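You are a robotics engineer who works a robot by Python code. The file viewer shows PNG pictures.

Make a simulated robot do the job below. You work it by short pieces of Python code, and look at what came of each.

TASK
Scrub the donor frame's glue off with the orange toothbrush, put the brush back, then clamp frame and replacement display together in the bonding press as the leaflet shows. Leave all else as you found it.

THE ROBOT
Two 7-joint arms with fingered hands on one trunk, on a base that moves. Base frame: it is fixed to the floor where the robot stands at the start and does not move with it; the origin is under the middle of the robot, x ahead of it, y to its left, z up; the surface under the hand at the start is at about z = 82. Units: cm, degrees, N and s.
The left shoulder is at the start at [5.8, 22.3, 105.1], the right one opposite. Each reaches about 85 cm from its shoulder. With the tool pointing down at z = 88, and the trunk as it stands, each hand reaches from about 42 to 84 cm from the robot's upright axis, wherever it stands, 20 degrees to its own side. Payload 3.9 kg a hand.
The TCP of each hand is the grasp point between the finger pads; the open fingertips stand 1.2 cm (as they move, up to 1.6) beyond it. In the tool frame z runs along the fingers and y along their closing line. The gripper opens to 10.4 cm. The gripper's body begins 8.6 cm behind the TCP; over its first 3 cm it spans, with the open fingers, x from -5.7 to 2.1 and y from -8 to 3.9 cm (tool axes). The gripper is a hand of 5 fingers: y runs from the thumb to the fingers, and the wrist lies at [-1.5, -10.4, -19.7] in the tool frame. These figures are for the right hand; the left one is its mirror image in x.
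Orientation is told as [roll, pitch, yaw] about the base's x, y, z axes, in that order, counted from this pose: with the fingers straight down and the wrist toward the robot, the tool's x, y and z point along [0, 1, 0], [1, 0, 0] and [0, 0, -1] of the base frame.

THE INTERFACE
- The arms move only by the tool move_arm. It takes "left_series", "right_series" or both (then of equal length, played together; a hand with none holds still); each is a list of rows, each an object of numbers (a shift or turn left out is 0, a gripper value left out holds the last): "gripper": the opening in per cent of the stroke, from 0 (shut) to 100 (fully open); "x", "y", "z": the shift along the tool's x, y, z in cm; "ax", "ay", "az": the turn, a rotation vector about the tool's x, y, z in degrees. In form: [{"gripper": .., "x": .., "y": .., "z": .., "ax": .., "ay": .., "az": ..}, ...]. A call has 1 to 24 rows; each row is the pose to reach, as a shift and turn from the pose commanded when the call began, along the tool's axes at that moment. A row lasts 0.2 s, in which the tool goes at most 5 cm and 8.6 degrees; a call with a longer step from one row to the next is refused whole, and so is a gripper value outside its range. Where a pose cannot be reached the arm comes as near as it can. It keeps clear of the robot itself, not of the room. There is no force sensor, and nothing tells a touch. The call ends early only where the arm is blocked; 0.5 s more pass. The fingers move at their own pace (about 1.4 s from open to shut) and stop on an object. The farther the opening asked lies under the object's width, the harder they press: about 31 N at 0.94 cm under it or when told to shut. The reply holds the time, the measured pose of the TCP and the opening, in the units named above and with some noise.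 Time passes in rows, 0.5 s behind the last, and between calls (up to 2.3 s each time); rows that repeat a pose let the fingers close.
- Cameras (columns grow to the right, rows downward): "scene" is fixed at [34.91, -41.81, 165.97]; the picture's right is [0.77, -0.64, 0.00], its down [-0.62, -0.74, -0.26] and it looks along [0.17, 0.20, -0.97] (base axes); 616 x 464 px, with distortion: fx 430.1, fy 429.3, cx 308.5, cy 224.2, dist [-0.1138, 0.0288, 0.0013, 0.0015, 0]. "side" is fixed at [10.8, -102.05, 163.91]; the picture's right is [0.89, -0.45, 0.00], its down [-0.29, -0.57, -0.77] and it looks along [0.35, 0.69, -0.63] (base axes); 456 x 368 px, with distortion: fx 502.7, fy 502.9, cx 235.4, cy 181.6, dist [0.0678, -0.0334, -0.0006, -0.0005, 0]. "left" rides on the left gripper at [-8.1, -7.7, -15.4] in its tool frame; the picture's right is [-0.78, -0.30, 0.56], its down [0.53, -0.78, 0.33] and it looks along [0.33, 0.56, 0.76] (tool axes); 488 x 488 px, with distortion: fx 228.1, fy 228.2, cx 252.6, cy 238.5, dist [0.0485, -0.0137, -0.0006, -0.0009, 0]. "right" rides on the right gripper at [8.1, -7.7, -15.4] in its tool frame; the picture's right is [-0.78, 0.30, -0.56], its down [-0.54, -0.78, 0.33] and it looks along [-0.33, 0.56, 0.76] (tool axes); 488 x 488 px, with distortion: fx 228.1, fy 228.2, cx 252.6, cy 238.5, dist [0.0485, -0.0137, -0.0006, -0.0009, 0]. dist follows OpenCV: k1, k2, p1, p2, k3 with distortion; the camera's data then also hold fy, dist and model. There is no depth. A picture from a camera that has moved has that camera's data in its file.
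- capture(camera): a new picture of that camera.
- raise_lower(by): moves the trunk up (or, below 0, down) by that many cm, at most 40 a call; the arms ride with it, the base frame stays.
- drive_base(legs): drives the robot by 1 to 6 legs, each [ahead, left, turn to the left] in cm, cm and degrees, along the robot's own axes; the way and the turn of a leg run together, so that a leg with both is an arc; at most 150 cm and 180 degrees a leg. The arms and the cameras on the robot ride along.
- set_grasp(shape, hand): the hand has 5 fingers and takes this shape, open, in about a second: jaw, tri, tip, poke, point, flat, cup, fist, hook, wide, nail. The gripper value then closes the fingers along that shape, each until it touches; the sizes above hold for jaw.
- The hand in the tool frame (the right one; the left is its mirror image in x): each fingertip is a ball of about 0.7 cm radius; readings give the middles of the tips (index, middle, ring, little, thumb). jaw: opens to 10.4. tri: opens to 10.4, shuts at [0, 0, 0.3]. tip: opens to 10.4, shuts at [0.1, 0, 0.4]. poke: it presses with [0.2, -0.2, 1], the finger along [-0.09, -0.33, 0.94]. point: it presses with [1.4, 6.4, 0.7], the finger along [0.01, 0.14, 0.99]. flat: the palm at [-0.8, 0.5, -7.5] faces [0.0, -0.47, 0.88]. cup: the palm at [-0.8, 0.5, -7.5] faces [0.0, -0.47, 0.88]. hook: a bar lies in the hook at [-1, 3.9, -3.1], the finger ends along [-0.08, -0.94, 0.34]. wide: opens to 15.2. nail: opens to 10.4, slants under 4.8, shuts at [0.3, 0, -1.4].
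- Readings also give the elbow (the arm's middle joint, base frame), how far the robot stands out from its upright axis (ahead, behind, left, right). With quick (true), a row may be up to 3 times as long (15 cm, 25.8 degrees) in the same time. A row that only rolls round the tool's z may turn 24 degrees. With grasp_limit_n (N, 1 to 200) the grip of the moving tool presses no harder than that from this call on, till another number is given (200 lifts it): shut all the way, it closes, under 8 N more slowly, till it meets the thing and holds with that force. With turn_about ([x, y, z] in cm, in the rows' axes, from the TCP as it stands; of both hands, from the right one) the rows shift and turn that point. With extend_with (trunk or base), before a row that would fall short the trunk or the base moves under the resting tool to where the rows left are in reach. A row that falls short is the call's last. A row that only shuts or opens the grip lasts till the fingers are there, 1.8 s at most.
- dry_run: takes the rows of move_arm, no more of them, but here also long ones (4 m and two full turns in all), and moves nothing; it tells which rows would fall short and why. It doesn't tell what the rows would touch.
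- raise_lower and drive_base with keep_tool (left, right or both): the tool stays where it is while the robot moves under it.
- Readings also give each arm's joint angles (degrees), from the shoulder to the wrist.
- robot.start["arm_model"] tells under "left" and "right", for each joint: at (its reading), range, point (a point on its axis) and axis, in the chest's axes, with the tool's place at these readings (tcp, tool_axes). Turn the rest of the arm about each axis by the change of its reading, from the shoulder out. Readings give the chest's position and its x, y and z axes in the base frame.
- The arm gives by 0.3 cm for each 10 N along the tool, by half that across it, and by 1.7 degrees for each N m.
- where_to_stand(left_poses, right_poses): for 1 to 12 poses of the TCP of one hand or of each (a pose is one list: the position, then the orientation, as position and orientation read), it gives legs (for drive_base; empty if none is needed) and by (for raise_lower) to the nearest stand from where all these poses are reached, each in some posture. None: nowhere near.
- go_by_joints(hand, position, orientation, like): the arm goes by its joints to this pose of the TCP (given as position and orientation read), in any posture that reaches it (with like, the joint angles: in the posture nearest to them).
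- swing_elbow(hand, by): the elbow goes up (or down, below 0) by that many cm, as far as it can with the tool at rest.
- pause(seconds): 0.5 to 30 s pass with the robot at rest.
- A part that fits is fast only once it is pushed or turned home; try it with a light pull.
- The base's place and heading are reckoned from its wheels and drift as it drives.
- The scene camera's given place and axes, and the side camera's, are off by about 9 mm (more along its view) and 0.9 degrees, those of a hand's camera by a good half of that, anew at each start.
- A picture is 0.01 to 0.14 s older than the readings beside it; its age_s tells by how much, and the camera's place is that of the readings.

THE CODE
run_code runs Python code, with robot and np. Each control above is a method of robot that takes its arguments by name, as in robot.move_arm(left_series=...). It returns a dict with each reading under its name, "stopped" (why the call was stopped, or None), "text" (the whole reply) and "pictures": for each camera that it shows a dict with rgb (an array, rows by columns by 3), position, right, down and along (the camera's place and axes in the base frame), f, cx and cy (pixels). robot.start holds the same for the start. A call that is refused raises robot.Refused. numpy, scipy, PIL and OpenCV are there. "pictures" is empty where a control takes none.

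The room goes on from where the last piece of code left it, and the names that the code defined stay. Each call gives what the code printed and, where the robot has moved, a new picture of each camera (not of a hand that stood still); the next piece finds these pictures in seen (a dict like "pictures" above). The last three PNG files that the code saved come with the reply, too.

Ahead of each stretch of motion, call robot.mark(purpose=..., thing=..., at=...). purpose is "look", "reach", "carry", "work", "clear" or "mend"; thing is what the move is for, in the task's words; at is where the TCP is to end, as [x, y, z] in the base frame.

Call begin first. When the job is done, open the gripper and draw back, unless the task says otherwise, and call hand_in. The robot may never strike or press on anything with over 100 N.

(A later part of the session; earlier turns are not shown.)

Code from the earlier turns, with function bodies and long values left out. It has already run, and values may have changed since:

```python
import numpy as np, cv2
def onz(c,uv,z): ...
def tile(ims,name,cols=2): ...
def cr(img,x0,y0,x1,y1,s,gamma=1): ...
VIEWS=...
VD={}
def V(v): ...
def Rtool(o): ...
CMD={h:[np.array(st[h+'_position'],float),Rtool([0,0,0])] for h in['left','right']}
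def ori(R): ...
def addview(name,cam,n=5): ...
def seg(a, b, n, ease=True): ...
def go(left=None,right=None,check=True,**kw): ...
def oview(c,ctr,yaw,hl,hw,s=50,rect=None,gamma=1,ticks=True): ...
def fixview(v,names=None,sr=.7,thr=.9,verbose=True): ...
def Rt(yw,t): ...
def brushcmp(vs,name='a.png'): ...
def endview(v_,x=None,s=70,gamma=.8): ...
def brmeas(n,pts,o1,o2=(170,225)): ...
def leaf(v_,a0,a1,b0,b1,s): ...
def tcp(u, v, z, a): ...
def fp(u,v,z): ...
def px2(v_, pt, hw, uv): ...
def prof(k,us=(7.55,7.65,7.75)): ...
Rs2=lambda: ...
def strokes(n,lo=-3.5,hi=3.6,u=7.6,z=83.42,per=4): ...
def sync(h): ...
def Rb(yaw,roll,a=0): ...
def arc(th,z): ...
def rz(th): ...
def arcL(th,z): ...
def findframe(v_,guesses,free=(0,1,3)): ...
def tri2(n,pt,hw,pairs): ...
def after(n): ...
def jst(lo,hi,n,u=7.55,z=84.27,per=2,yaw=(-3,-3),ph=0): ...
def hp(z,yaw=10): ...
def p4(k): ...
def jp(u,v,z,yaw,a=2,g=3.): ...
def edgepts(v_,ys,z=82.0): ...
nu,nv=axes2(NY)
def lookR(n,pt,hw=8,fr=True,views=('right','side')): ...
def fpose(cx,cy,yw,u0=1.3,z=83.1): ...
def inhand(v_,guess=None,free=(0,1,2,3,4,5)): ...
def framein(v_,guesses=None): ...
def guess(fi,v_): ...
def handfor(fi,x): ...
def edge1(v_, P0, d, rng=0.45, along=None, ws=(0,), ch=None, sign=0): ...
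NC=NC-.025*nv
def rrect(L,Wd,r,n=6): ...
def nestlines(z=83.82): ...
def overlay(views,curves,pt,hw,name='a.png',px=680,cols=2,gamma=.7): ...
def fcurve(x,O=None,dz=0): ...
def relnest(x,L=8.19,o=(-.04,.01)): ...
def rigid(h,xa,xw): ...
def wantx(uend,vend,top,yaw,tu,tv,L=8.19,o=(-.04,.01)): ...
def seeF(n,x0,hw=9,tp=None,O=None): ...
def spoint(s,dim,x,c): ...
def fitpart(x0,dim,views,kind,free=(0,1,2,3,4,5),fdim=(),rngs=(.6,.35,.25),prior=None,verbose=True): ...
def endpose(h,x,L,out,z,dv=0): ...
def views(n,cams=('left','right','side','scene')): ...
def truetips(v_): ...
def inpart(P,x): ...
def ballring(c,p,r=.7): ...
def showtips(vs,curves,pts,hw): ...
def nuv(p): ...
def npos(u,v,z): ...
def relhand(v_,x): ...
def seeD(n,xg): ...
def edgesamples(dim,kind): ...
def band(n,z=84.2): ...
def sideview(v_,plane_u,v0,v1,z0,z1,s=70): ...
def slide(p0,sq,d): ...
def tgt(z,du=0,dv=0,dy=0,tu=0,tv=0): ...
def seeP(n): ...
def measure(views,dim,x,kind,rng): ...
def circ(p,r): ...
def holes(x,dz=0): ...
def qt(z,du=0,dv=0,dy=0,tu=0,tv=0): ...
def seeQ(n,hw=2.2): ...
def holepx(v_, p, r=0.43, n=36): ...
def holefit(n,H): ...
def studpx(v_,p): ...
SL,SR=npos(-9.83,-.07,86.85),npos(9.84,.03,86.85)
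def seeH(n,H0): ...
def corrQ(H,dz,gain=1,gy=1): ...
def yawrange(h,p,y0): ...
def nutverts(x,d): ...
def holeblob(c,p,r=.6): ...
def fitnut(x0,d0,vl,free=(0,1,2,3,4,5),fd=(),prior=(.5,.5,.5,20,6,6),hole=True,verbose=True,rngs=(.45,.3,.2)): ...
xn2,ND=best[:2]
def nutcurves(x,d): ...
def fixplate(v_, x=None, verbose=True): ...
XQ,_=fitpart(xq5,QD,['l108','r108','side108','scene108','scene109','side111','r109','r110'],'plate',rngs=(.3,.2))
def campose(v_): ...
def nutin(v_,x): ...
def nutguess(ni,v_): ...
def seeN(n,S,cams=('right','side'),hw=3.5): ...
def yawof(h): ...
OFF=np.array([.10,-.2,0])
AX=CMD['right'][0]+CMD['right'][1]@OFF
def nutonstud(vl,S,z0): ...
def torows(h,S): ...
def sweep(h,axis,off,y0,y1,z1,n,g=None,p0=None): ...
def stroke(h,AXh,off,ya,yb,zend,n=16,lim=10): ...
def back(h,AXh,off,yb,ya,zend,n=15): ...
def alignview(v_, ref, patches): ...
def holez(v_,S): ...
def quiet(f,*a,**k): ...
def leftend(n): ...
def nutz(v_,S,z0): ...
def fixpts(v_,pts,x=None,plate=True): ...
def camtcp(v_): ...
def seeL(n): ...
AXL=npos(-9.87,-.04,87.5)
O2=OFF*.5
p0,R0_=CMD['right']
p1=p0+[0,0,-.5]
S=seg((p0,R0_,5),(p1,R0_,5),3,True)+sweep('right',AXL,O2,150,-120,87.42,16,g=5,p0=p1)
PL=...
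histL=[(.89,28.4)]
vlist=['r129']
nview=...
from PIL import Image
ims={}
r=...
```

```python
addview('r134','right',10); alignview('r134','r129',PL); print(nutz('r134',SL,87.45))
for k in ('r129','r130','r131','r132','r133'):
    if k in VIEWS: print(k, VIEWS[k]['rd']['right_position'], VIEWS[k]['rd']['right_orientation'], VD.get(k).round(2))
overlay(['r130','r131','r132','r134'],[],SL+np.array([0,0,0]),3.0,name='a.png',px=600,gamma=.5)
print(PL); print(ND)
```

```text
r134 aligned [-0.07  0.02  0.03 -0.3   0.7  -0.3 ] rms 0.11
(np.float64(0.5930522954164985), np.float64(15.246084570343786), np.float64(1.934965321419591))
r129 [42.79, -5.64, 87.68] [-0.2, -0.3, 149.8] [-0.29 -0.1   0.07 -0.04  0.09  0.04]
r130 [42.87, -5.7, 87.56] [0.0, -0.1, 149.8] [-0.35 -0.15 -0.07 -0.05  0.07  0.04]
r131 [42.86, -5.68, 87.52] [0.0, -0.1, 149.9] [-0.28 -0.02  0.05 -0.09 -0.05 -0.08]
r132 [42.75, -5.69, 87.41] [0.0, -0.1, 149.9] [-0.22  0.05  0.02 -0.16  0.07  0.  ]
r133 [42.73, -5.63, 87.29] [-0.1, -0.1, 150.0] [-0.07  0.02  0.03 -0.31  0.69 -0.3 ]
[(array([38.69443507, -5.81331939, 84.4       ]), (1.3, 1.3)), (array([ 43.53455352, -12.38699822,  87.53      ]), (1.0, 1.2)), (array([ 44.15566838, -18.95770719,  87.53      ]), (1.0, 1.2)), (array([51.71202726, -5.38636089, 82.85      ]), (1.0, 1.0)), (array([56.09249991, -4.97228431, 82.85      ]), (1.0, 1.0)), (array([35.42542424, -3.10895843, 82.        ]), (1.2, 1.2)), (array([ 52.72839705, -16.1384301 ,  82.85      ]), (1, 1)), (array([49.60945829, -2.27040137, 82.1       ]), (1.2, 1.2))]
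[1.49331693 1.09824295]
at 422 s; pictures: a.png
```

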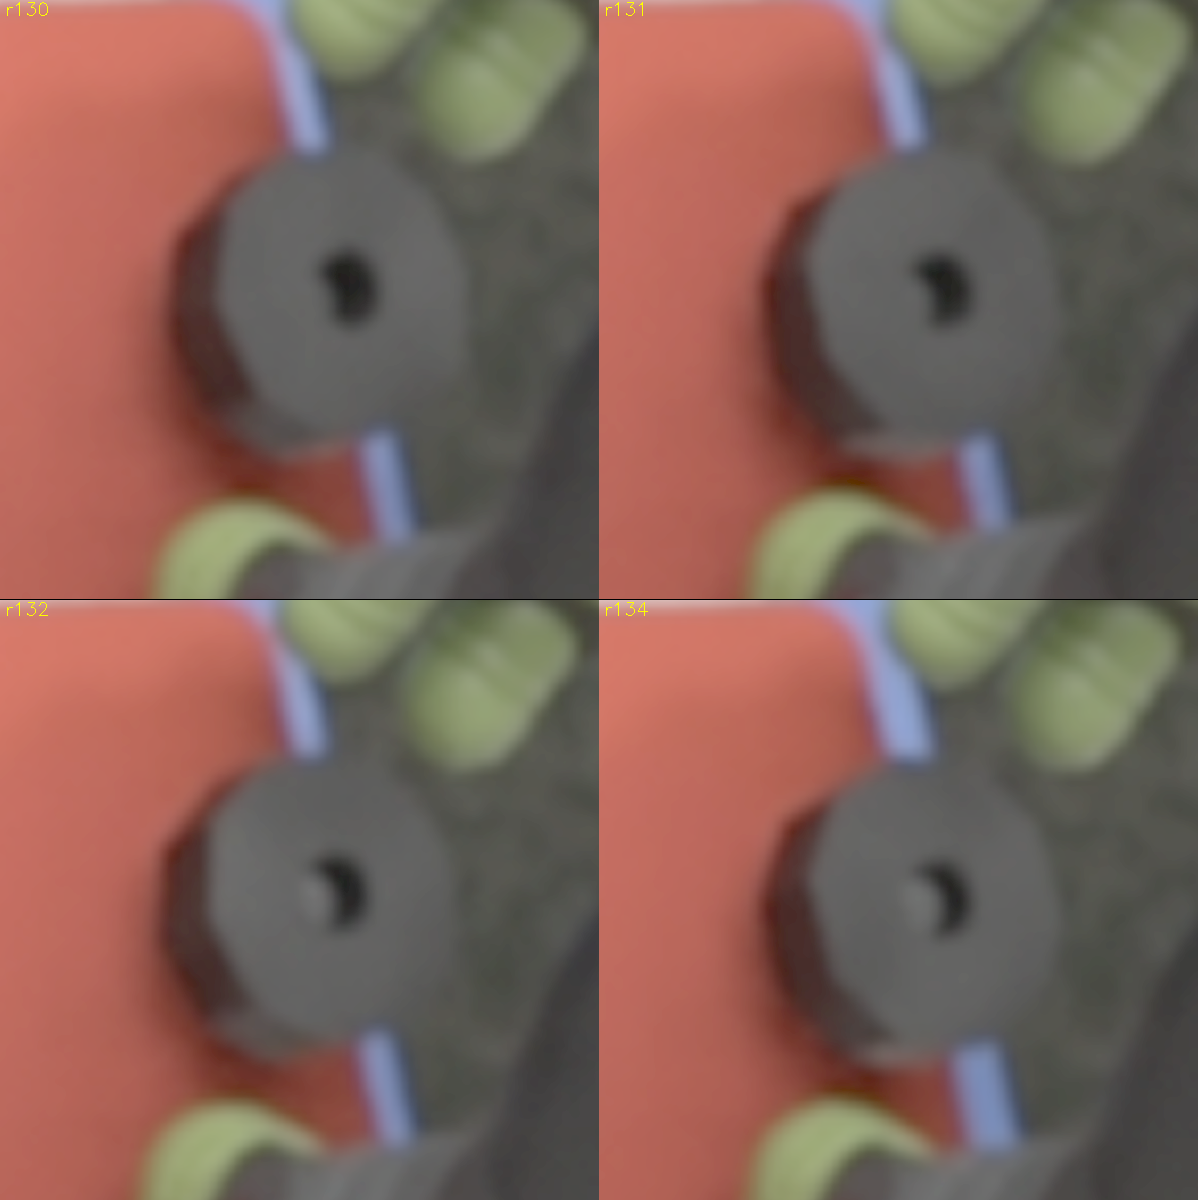

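```python
PL2=[PL[i] for i in (0,3,4,5,6,7)]
for k in ('r131','r132','r134'): alignview(k,'r129',PL2); print(nutz(k,SL,87.45))
yawn=np.degrees(np.arctan2(nu[1],nu[0])); print(yawn, nu, nv, NC, XQ)
ims=[oview(V(k),npos(-4,0,85.43),yawn,9,6.5,s=55,gamma=.7) for k in ('r132','r134')]
tile(ims,'a.png',1)
d=np.clip(128+2*(ims[1].astype(int)-ims[0].astype(int)),0,255).astype(np.uint8); Image.fromarray(d).save('b.png')
```

```text
r131 aligned [-0.25 -0.03  0.06 -0.07  0.02 -0.12] rms 0.05
(np.float64(0.7537974820883875), np.float64(9.046692546050474), np.float64(0.6923546598070478))
r132 aligned [-0.21  0.05  0.02 -0.15  0.07 -0.01] rms 0.06
(np.float64(0.6194302098008109), np.float64(16.151550368034528), np.float64(0.8548558548860479))
r134 aligned [-0.34 -0.06 -0.03 -0.18  0.16  0.04] rms 0.06
(np.float64(0.5440268781783146), np.float64(11.467474117098028), np.float64(0.9448152503805459))
-84.60000000000001 [ 0.09410831 -0.99556196  0.        ] [0.99556196 0.09410831 0.        ] [ 43.84511095 -15.67235271  83.5       ] [ 43.83063372 -15.5756426   85.43028117   5.82155537  -0.31146144   0.13291724]
at 422 s; pictures: a.png, b.png
```

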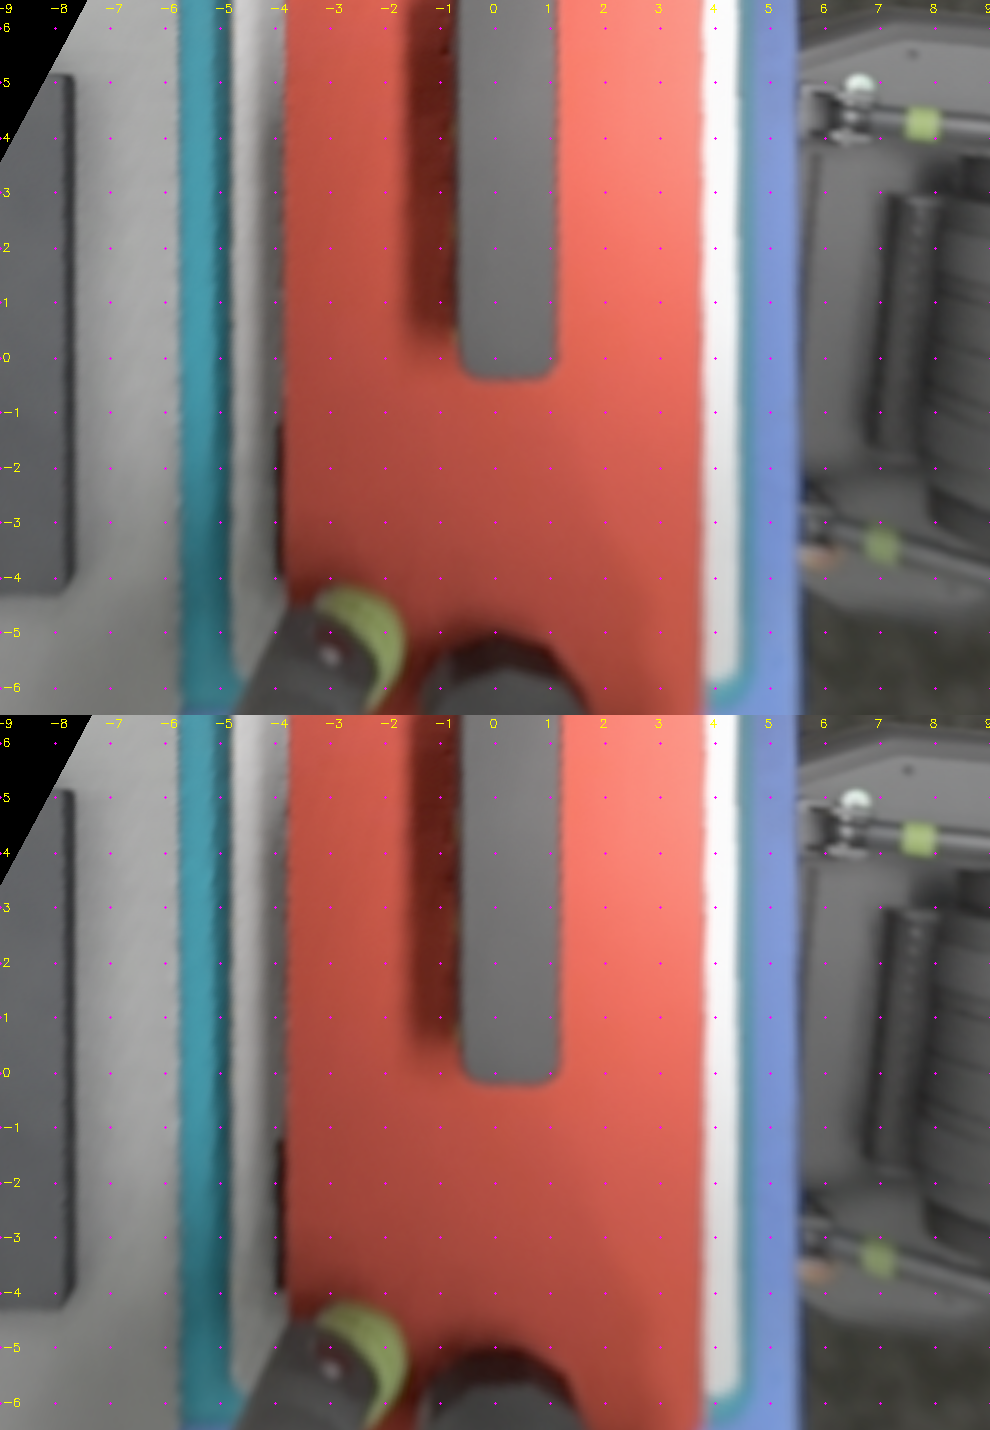

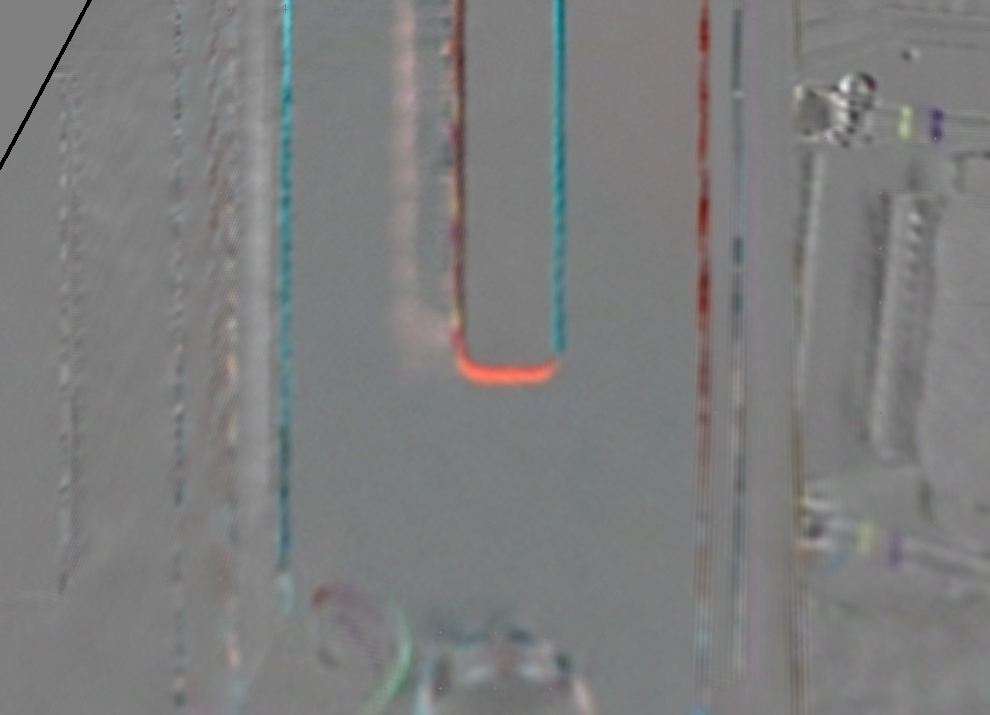

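```python
robot.mark(purpose='work',thing='left nut of the bonding press',at=[42.85,-5.85,87.25])
p0,R0_=CMD['right']
go(right=[(p0,R0_,5)],grasp_limit_n=12); addview('r135','right',6)
go(right=sweep('right',AXL,O2,150,60,87.22,8,g=5)); addview('r136','right',6)
def handcrop(vs,name='a.png',box=(205,225,305,335),s=6,cols=3):
    ims=[]
    for k in vs:
        im=cr(VIEWS[k]['c']['rgb'],*box,s,.5).copy(); cv2.putText(im,k,(5,15),0,.6,(255,255,0),1); ims.append(im)
    tile(ims,name,cols)
handcrop(['r135','r136'],cols=2)
```

```text
t 423.4 stopped None base [0.37, -0.24, 0.1] chest [2.01, 0.09, 105.61]
right [42.92, -5.62, 87.37] [-0.1, -0.1, 149.8] cmd [42.81 -5.76 87.33] [  0.   0. 150.] w 2.26 q [102.  26. -90.  87. 129. -91. -88.]
   tips [[0.86, 1.71, 0.4], [-0.82, 1.67, 0.34], [-2.5, -0.69, -6.02], [-3.59, -0.74, -6.56], [0.0, -2.0, 0.31]]
t 426.9 stopped None base [0.36, -0.24, 0.1] chest [1.9, -0.03, 105.67]
right [42.94, -5.75, 87.28] [0.2, -0.1, 59.9] cmd [42.97 -5.79 87.22] [ 0.  0. 60.] w 2.19 q [ 119.   44. -108.  122.   86.  -43.   22.]
   tips [[0.96, 1.74, 0.42], [-0.96, 1.66, 0.28], [-2.51, -0.5, -6.53], [-3.79, -0.58, -7.07], [-0.07, -1.96, 0.27]]
at 427 s; pictures: scene, right, side, a.png
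```

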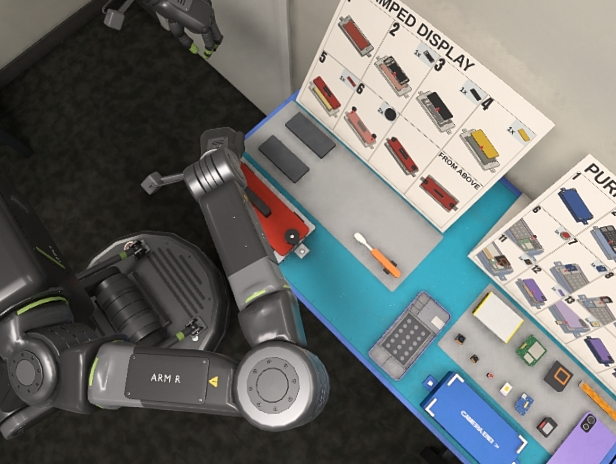

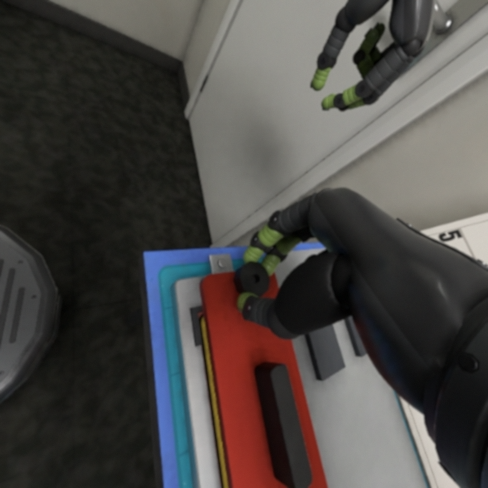

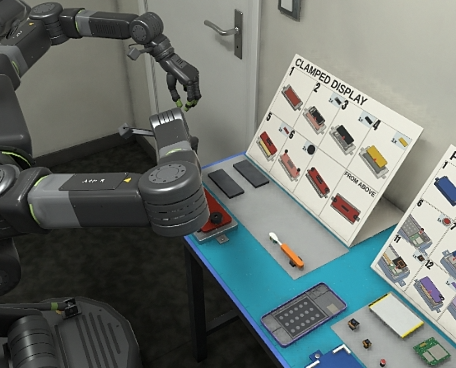

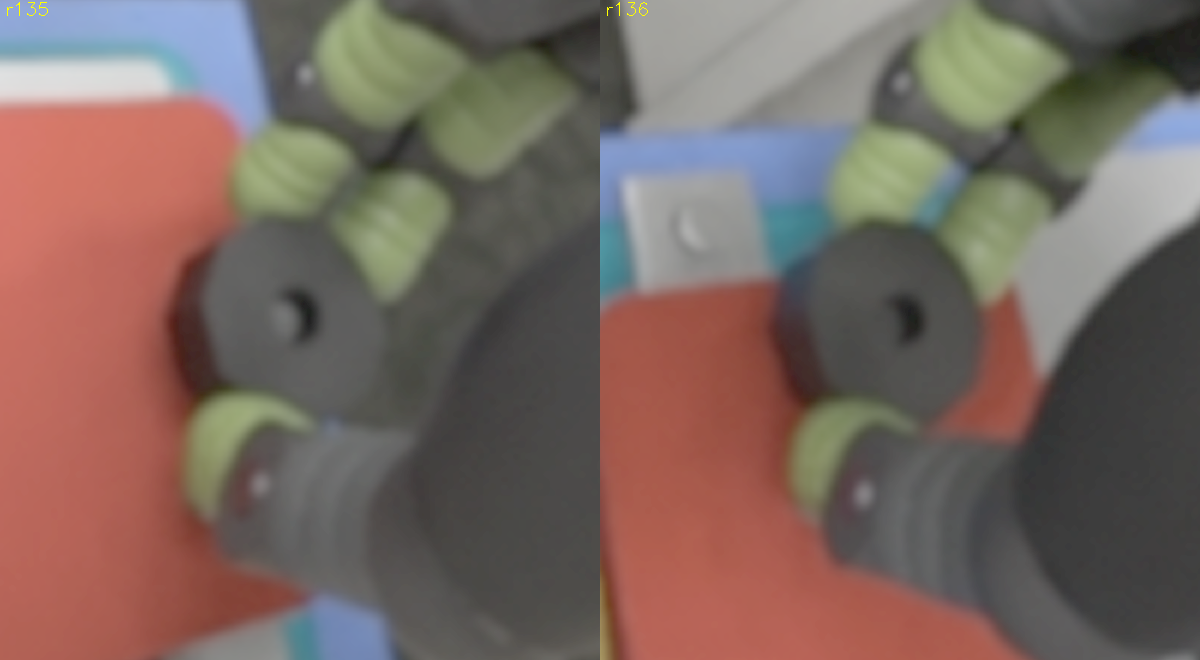

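```python
def spinfit(v_,S,z0=87.38):
    b=min((fitnut([*S[:2],z0,s,0,0],ND*[.97,1],[v_],free=(0,1,3),verbose=False,hole=False,prior=(.3,.3,.5,30,4,4),rngs=(.3,.2,.15)) for s in (0,9,18,27)),key=lambda o:o[2])
    return b[0].round(2),round(b[0][3]%36,1),round(b[2],2)
for k in ('r134','r135','r136'): print(k,spinfit(k,SL))
addview('scene136','scene',8); addview('side136','side',8); fixview('r136')
Image.fromarray(cr(VIEWS['r136']['c']['rgb'],130,230,350,488,4.5,.7)).save('a.png')
```

```text
r134 (array([42.93, -5.89, 87.38,  6.01,  0.  ,  0.  ]), np.float64(6.0), np.float64(0.14))
r135 (array([42.92, -5.5 , 87.38,  6.94,  0.  ,  0.  ]), np.float64(6.9), np.float64(0.14))
r136 (array([ 42.94,  -5.88,  87.38, -10.65,   0.  ,   0.  ]), np.float64(25.3), np.float64(0.05))
r136 2 rms 0.54 [-0.15  0.12 -0.2   0.06  0.01 -0.15] ['tabC', 'brNL']
at 427 s; pictures: a.png
```

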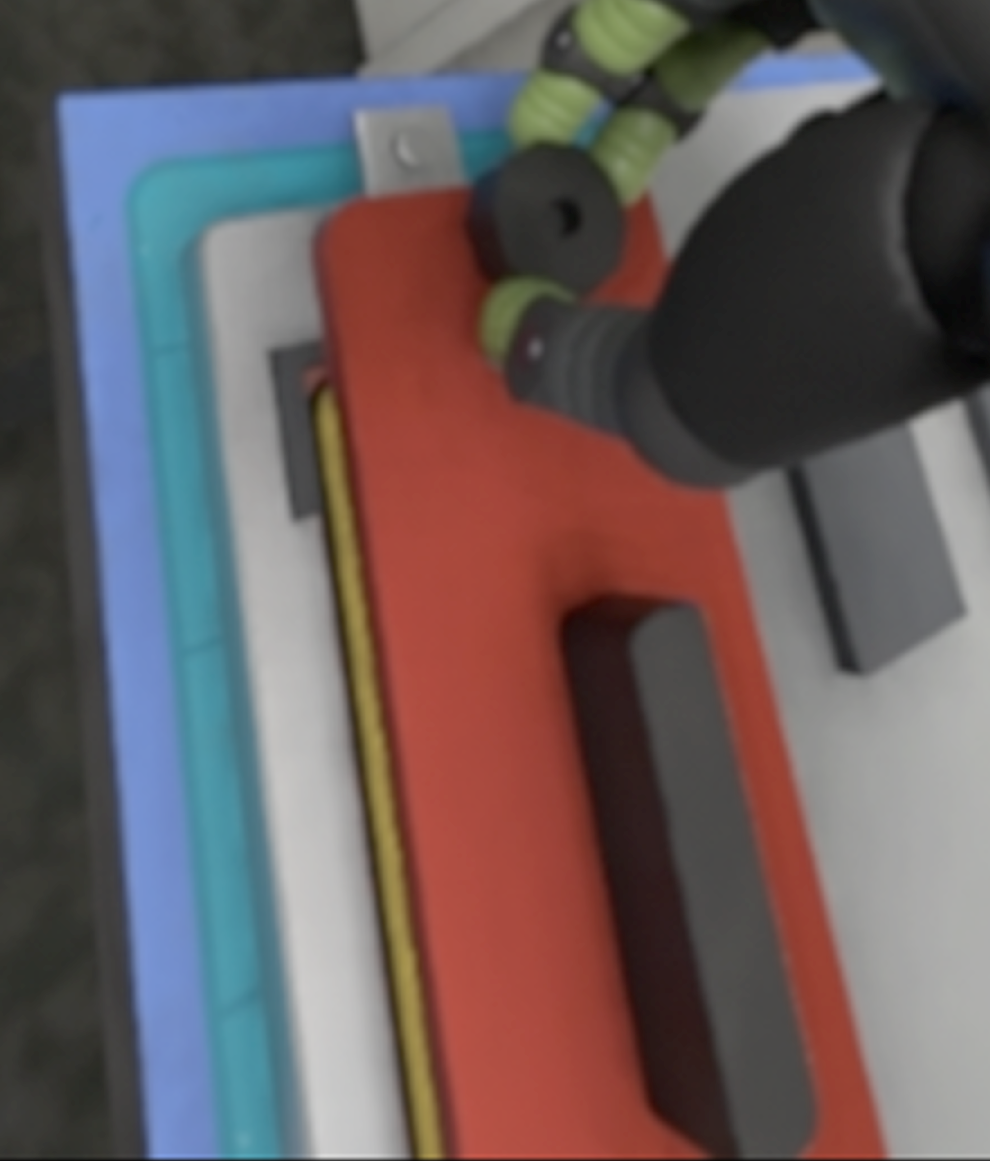

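```python
go(right=sweep('right',AXL,O2,60,-30,87.17,8,g=5)); addview('r137','right',6); fixview('r137'); addview('scene137','scene',8); addview('side137','side',8)
print(spinfit('r137',SL)); handcrop(['r136','r137'],cols=2)
overlay(['scene136','scene137','side136','side137'],[],npos(6,0,85.4),8,name='b.png',px=560)
```

```text
t 429.0 stopped None base [0.36, -0.23, 0.1] chest [1.99, 0.01, 105.56]
right [42.94, -5.79, 87.24] [0.4, -0.2, -29.7] cmd [42.94 -5.94 87.17] [  0.   0. -30.] w 2.2 q [ 120.   19. -106.  122.   74.  -97.  132.]
   tips [[0.96, 1.74, 0.42], [-0.79, 1.63, 0.33], [-2.61, -0.37, -6.45], [-3.79, -0.58, -7.07], [-0.31, -2.02, 0.26]]
r137 7 rms 0.13 [-0.1  -0.02  0.02 -0.12 -0.    0.14] ['tabC', 'trayNL', 'L2x', 'Lp1', 'Lp2', 'Lp3', 'Lp4']
(array([ 42.87,  -5.81,  87.38, -15.87,   0.  ,   0.  ]), np.float64(20.1), np.float64(0.1))
at 429 s; pictures: scene, right, side, a.png, b.png
```

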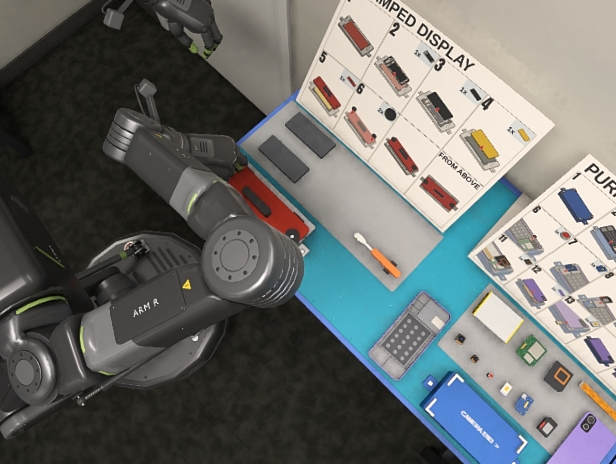

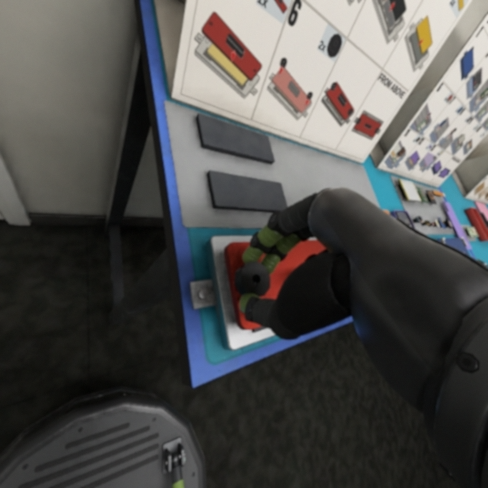

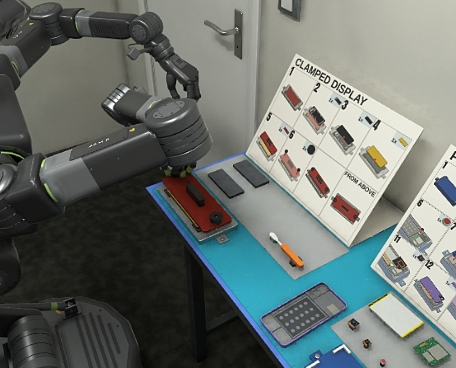

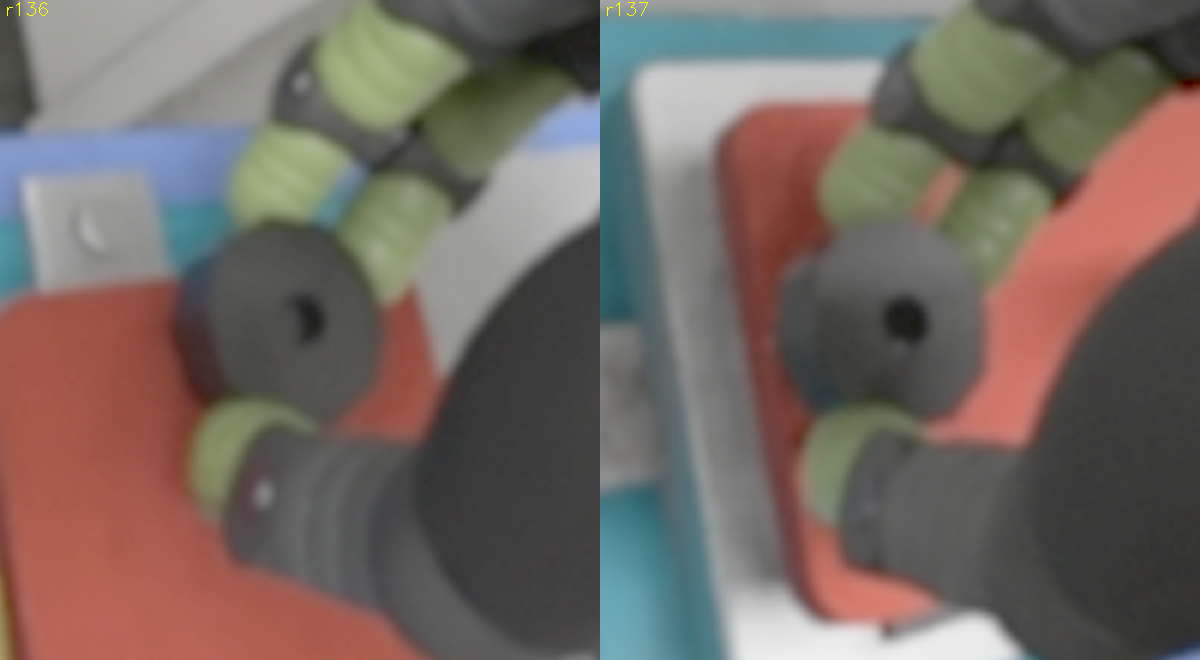

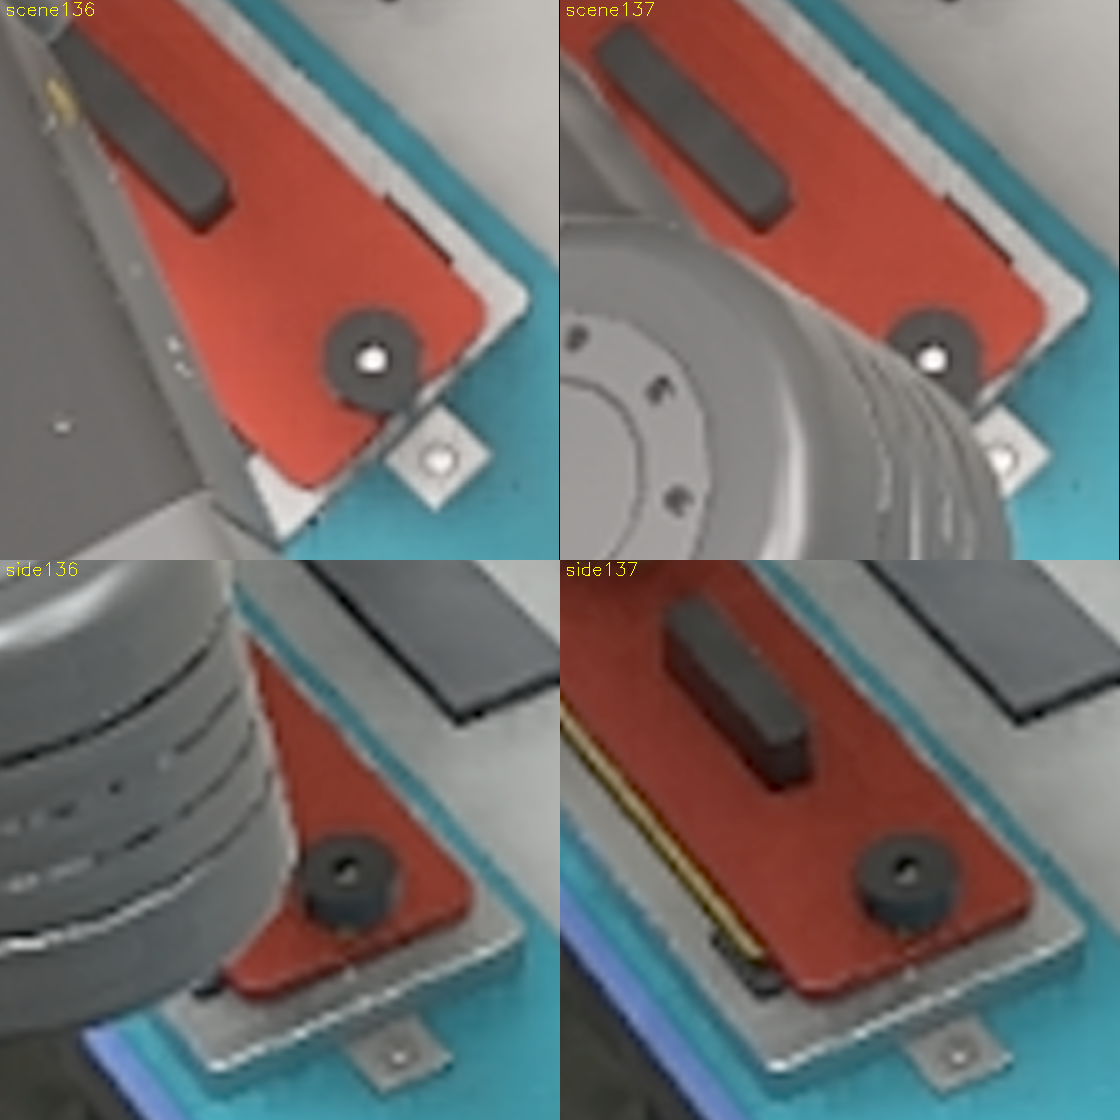

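```python
go(right=sweep('right',AXL,O2,-30,-75,87.15,6,g=5)); addview('r138','right',6); fixview('r138'); addview('scene138','scene',8); addview('side138','side',8)
print(spinfit('r138',SL)); handcrop(['r137','r138'],cols=2)
overlay(['scene137','scene138','side137','side138'],[],npos(0,0,85.4),14,name='b.png',px=560)
```

```text
t 430.5 stopped None base [0.36, -0.23, 0.1] chest [2.0, 0.15, 105.7]
right [42.99, -5.9, 87.17] [0.2, 0.0, -74.8] cmd [42.85 -5.96 87.15] [  0.   0. -75.] w 2.19 q [ 126.    6. -113.  104.  101. -101.  164.]
   tips [[0.93, 1.64, 0.24], [-0.93, 1.67, 0.41], [-2.61, -0.37, -6.45], [-3.79, -0.58, -7.07], [0.07, -2.01, 0.27]]
r138 3 rms 0.17 [-0.15 -0.19 -0.02 -0.09  0.04  0.  ] ['trayNR', 'trayNL', 'pp2']
(array([42.9 , -5.87, 87.38, 17.05,  0.  ,  0.  ]), np.float64(17.0), np.float64(0.47))
at 431 s; pictures: scene, right, side, a.png, b.png
```

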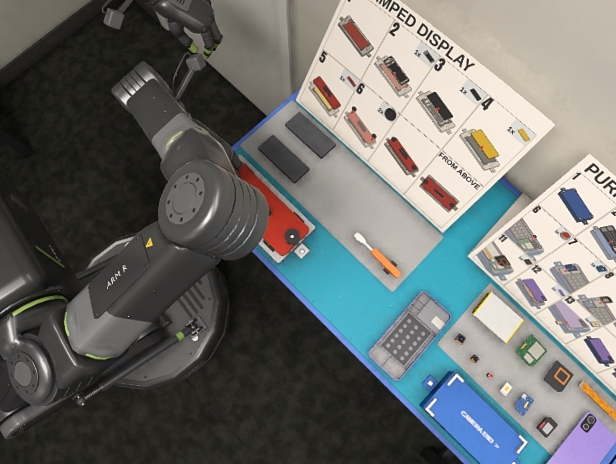

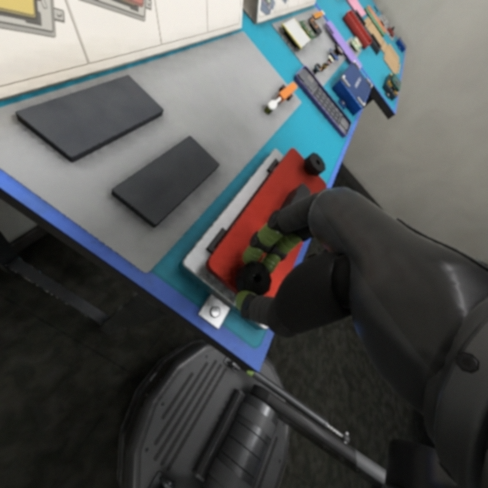

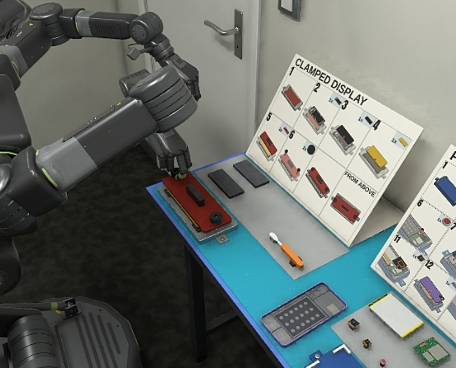

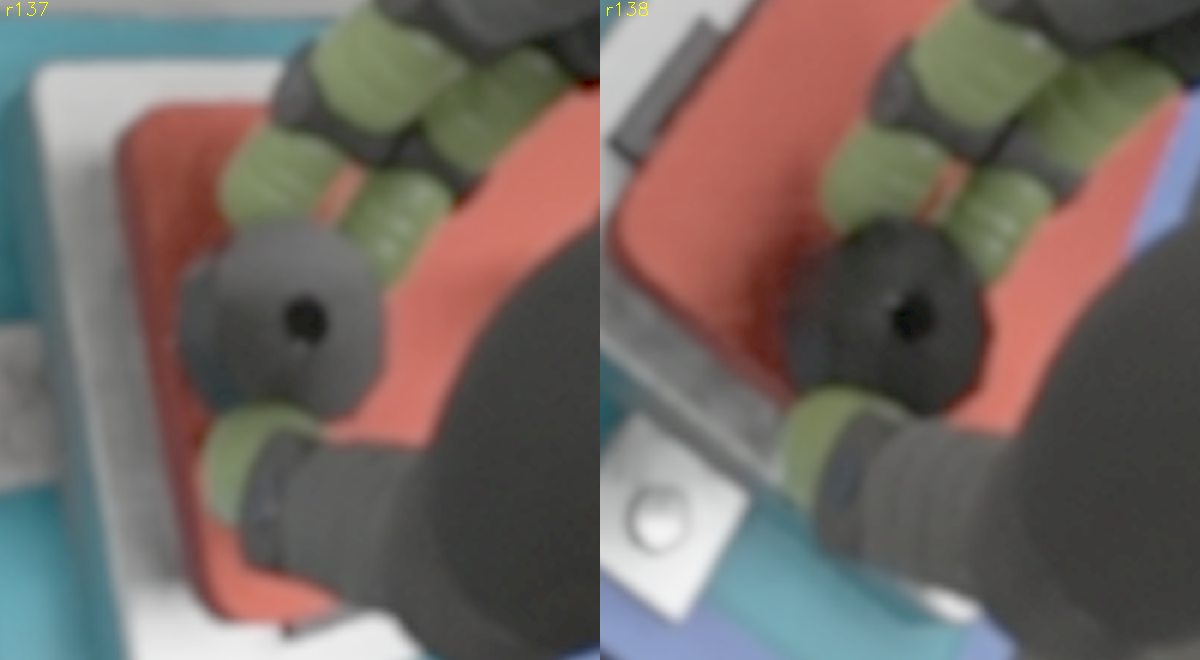

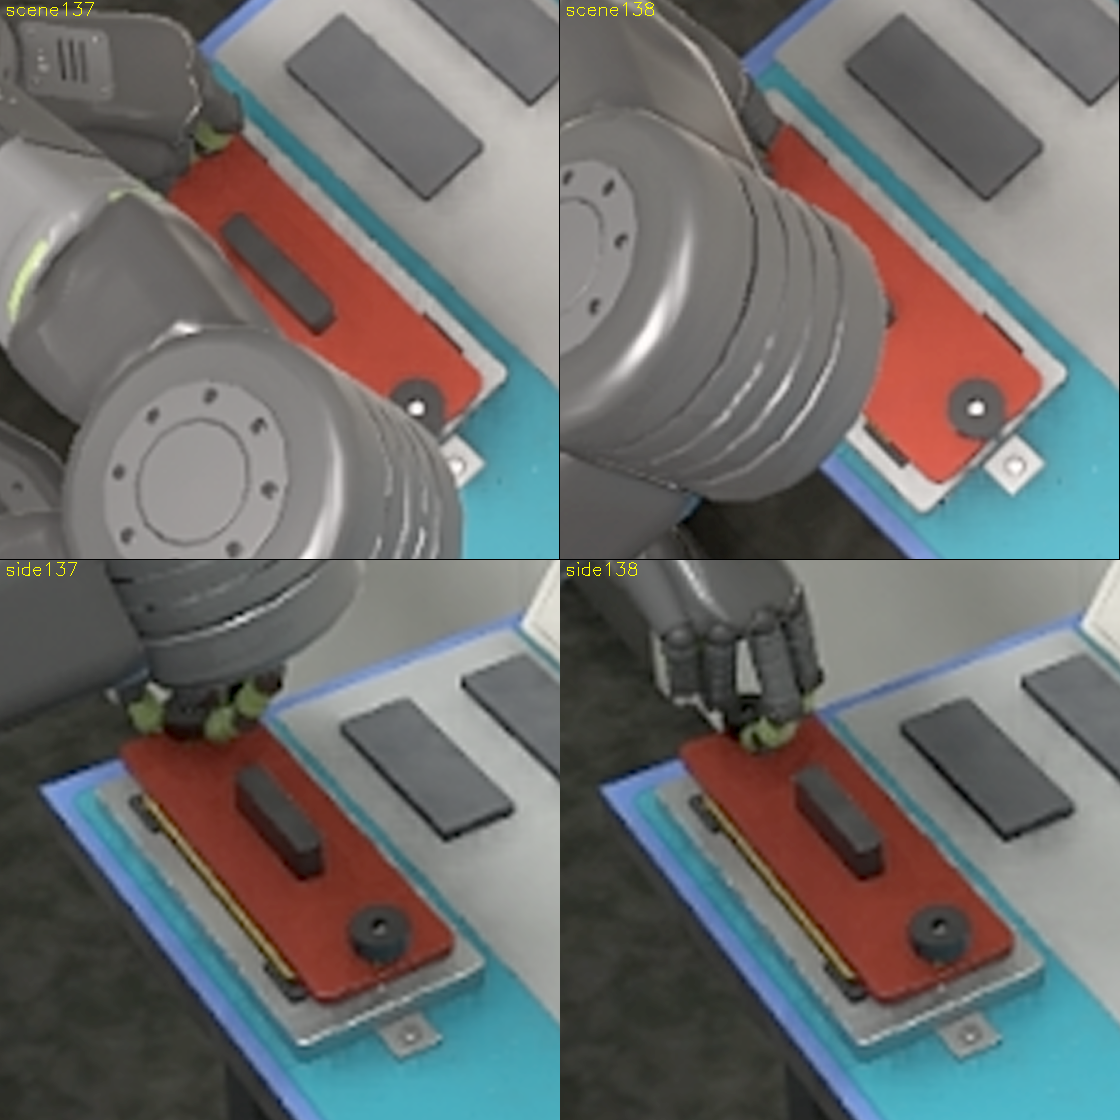

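```python
go(right=sweep('right',AXL,O2,-75,-93,87.14,3,g=5)); addview('r139','right',8); fixview('r139')
print(spinfit('r139',SL)); handcrop(['r138','r139'],cols=2)
ims=[oview(V(k),np.r_[SL[:2],87.35],0,2.5,2.5,s=100,gamma=.45,ticks=False) for k in ('r136','r137','r138','r139')]; tile(ims,'b.png',2)
```

```text
t 431.6 stopped None base [0.38, -0.23, 0.1] chest [2.1, 0.17, 105.53]
right [43.24, -5.8, 87.16] [0.7, -0.3, -92.8] cmd [42.82 -5.95 87.14] [  0.   0. -93.] w 2.11 q [ 130.    2. -120.   97.  115.  -98.  173.]
   tips [[0.9, 1.45, 0.3], [-0.92, 1.85, 0.34], [-2.61, -0.37, -6.45], [-3.79, -0.58, -7.07], [0.57, -1.83, 0.33]]
r139 3 rms 0.21 [-0.08 -0.33  0.06 -0.03  0.04 -0.  ] ['trayNR', 'trayNL', 'pp2']
(array([42.9 , -5.9 , 87.38, 25.97,  0.  ,  0.  ]), np.float64(26.0), np.float64(0.07))
at 432 s; pictures: scene, right, side, a.png, b.png
```

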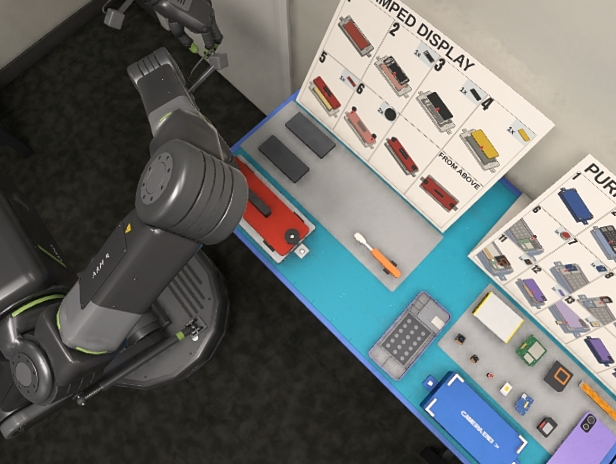

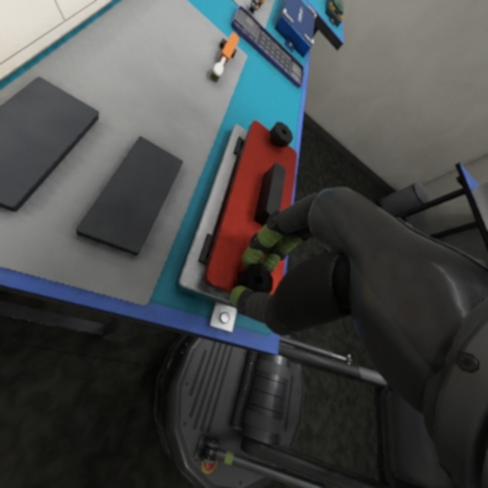

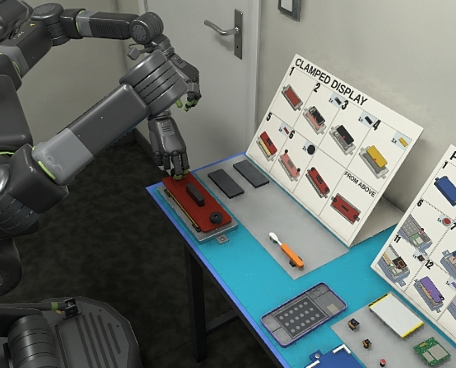

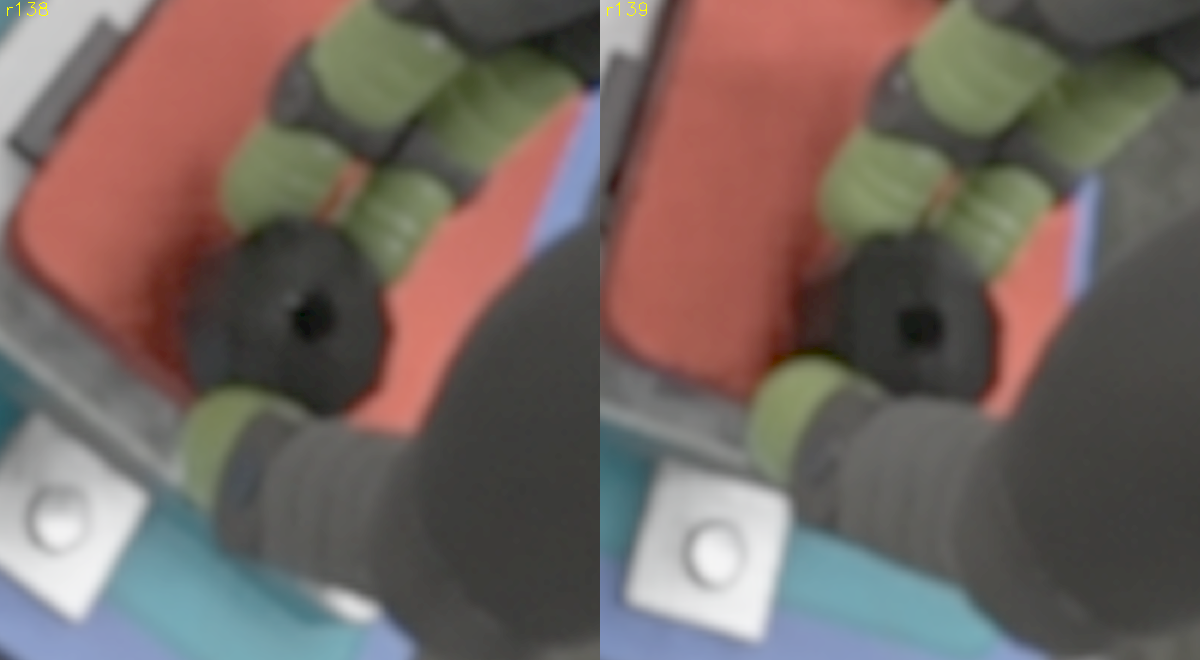

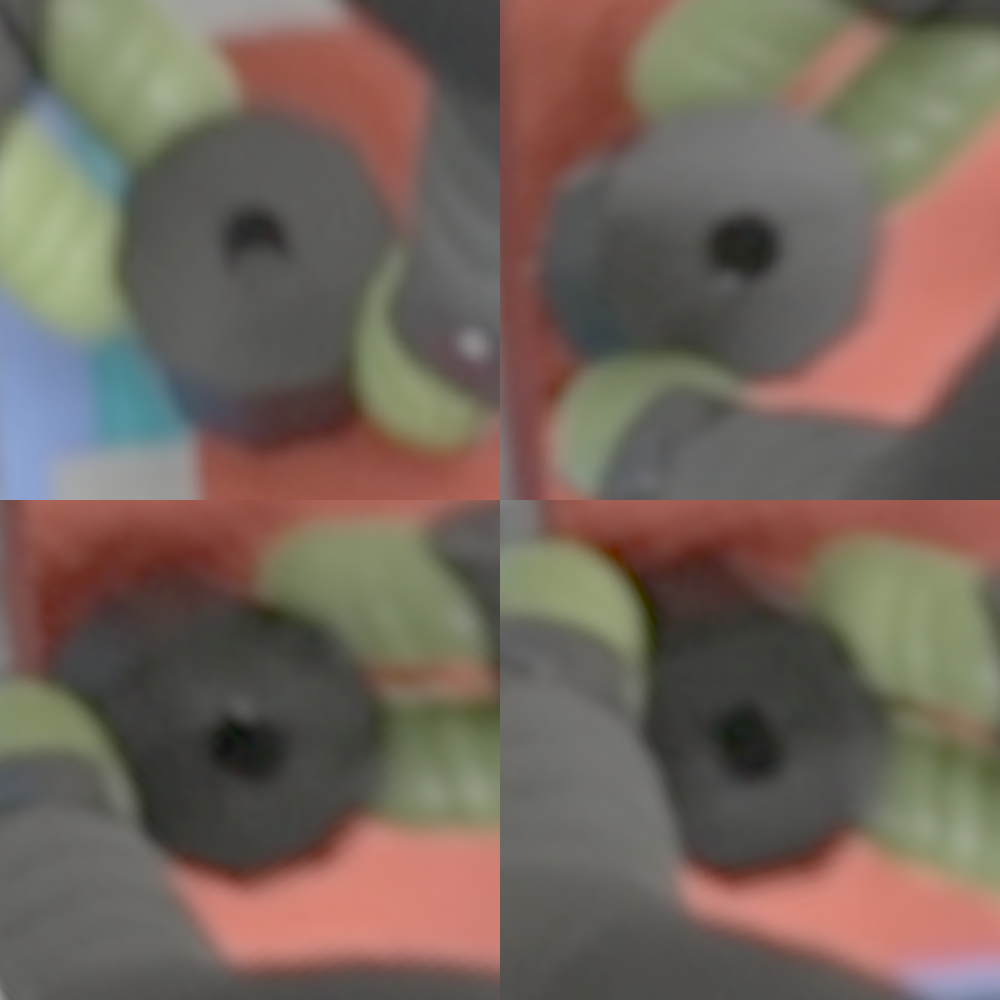

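```python
def hop(h,axis,yaw1,z1,n=24,zt=91.0,g=44):
    p0,Ra=CMD[h]; y0=ori(Ra)[2]; p1=np.r_[axis[:2],z1]-Rtool([0,0,yaw1])@np.r_[O2[:2],0]; out=[]
    sm=lambda t:(lambda t:3*t*t-2*t**3)(np.clip(t,0,1))
    for k in range(1,n+1):
        t=k/n; a=sm((t-.14)/.66); z=p0[2]+(zt-p0[2])*sm(t/.27)+(z1-zt)*sm((t-.68)/.32)
        b=np.clip(t/.96,0,1); b=.8*b+.2*sm(b)
        out.append((np.r_[p0[:2]+(p1[:2]-p0[:2])*a,z],Rtool([0,0,y0+(yaw1-y0)*b]),g))
    return out
S=hop('right',AX,80,87.2)
for p,R_,g in S: print(p.round(2),nuv(p).round(2),ori(R_).round(0)[2])
print(robot.dry_run(right_series=torows('right',S))['text'][:600])
```

```text
[42.82 -5.95 87.39] [-9.78 -0.1  87.39] -87.0
[42.82 -5.95 88.02] [-9.78 -0.1  88.02] -80.0
[42.82 -5.95 88.86] [-9.78 -0.1  88.86] -73.0
[42.83 -6.04 89.74] [-9.69 -0.1  89.74] -66.0
[42.88 -6.53 90.49] [-9.19 -0.1  90.49] -59.0
[42.97 -7.39 90.94] [-8.33 -0.09 90.94] -51.0
[43.1  -8.56 91.  ] [-7.15 -0.08 91.  ] -43.0
[43.24 -9.98 91.  ] [-5.72 -0.06 91.  ] -35.0
[ 43.41 -11.59  91.  ] [-4.1  -0.05 91.  ] -27.0
[ 43.6  -13.34  91.  ] [-2.34 -0.03 91.  ] -19.0
[ 43.79 -15.17  91.  ] [-0.51 -0.01 91.  ] -11.0
[ 43.98 -17.    91.  ] [ 1.34  0.01 91.  ] -3.0
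[ 44.17 -18.8   91.  ] [ 3.15  0.03 91.  ] 6.0
[ 44.35 -20.5   91.  ] [ 4.85  0.05 91.  ] 14.0
[ 44.51 -22.03  91.  ] [ 6.4   0.06 91.  ] 22.0
[ 44.65 -23.35  91.  ] [ 7.72  0.08 91.  ] 30.0
[ 44.76 -24.39  90.92] [ 8.77  0.09 90.92] 38.0
[ 44.83 -25.1   90.53] [ 9.48  0.1  90.53] 45.0
[ 44.86 -25.41  89.93] [ 9.79  0.1  89.93] 53.0
[ 44.87 -25.41  89.22] [ 9.8   0.1  89.22] 60.0
[ 44.87 -25.41  88.49] [ 9.8   0.1  88.49] 67.0
[ 44.87 -25.41  87.84] [ 9.8   0.1  87.84] 74.0
[ 44.87 -25.41  87.38] [ 9.8   0.1  87.38] 80.0
[ 44.87 -25.41  87.2 ] [ 9.8  0.1 87.2] 80.0
every row is in reach
right fingertips at the last pose, as now bent (base frame): [[44.3, -23.7, 86.9], [46.1, -23.8, 86.8], [47.3, -26.2, 93.7], [48.4, -26.6, 94.3], [44.0, -27.1, 86.9]]
at 432 s; pictures: scene, side
```

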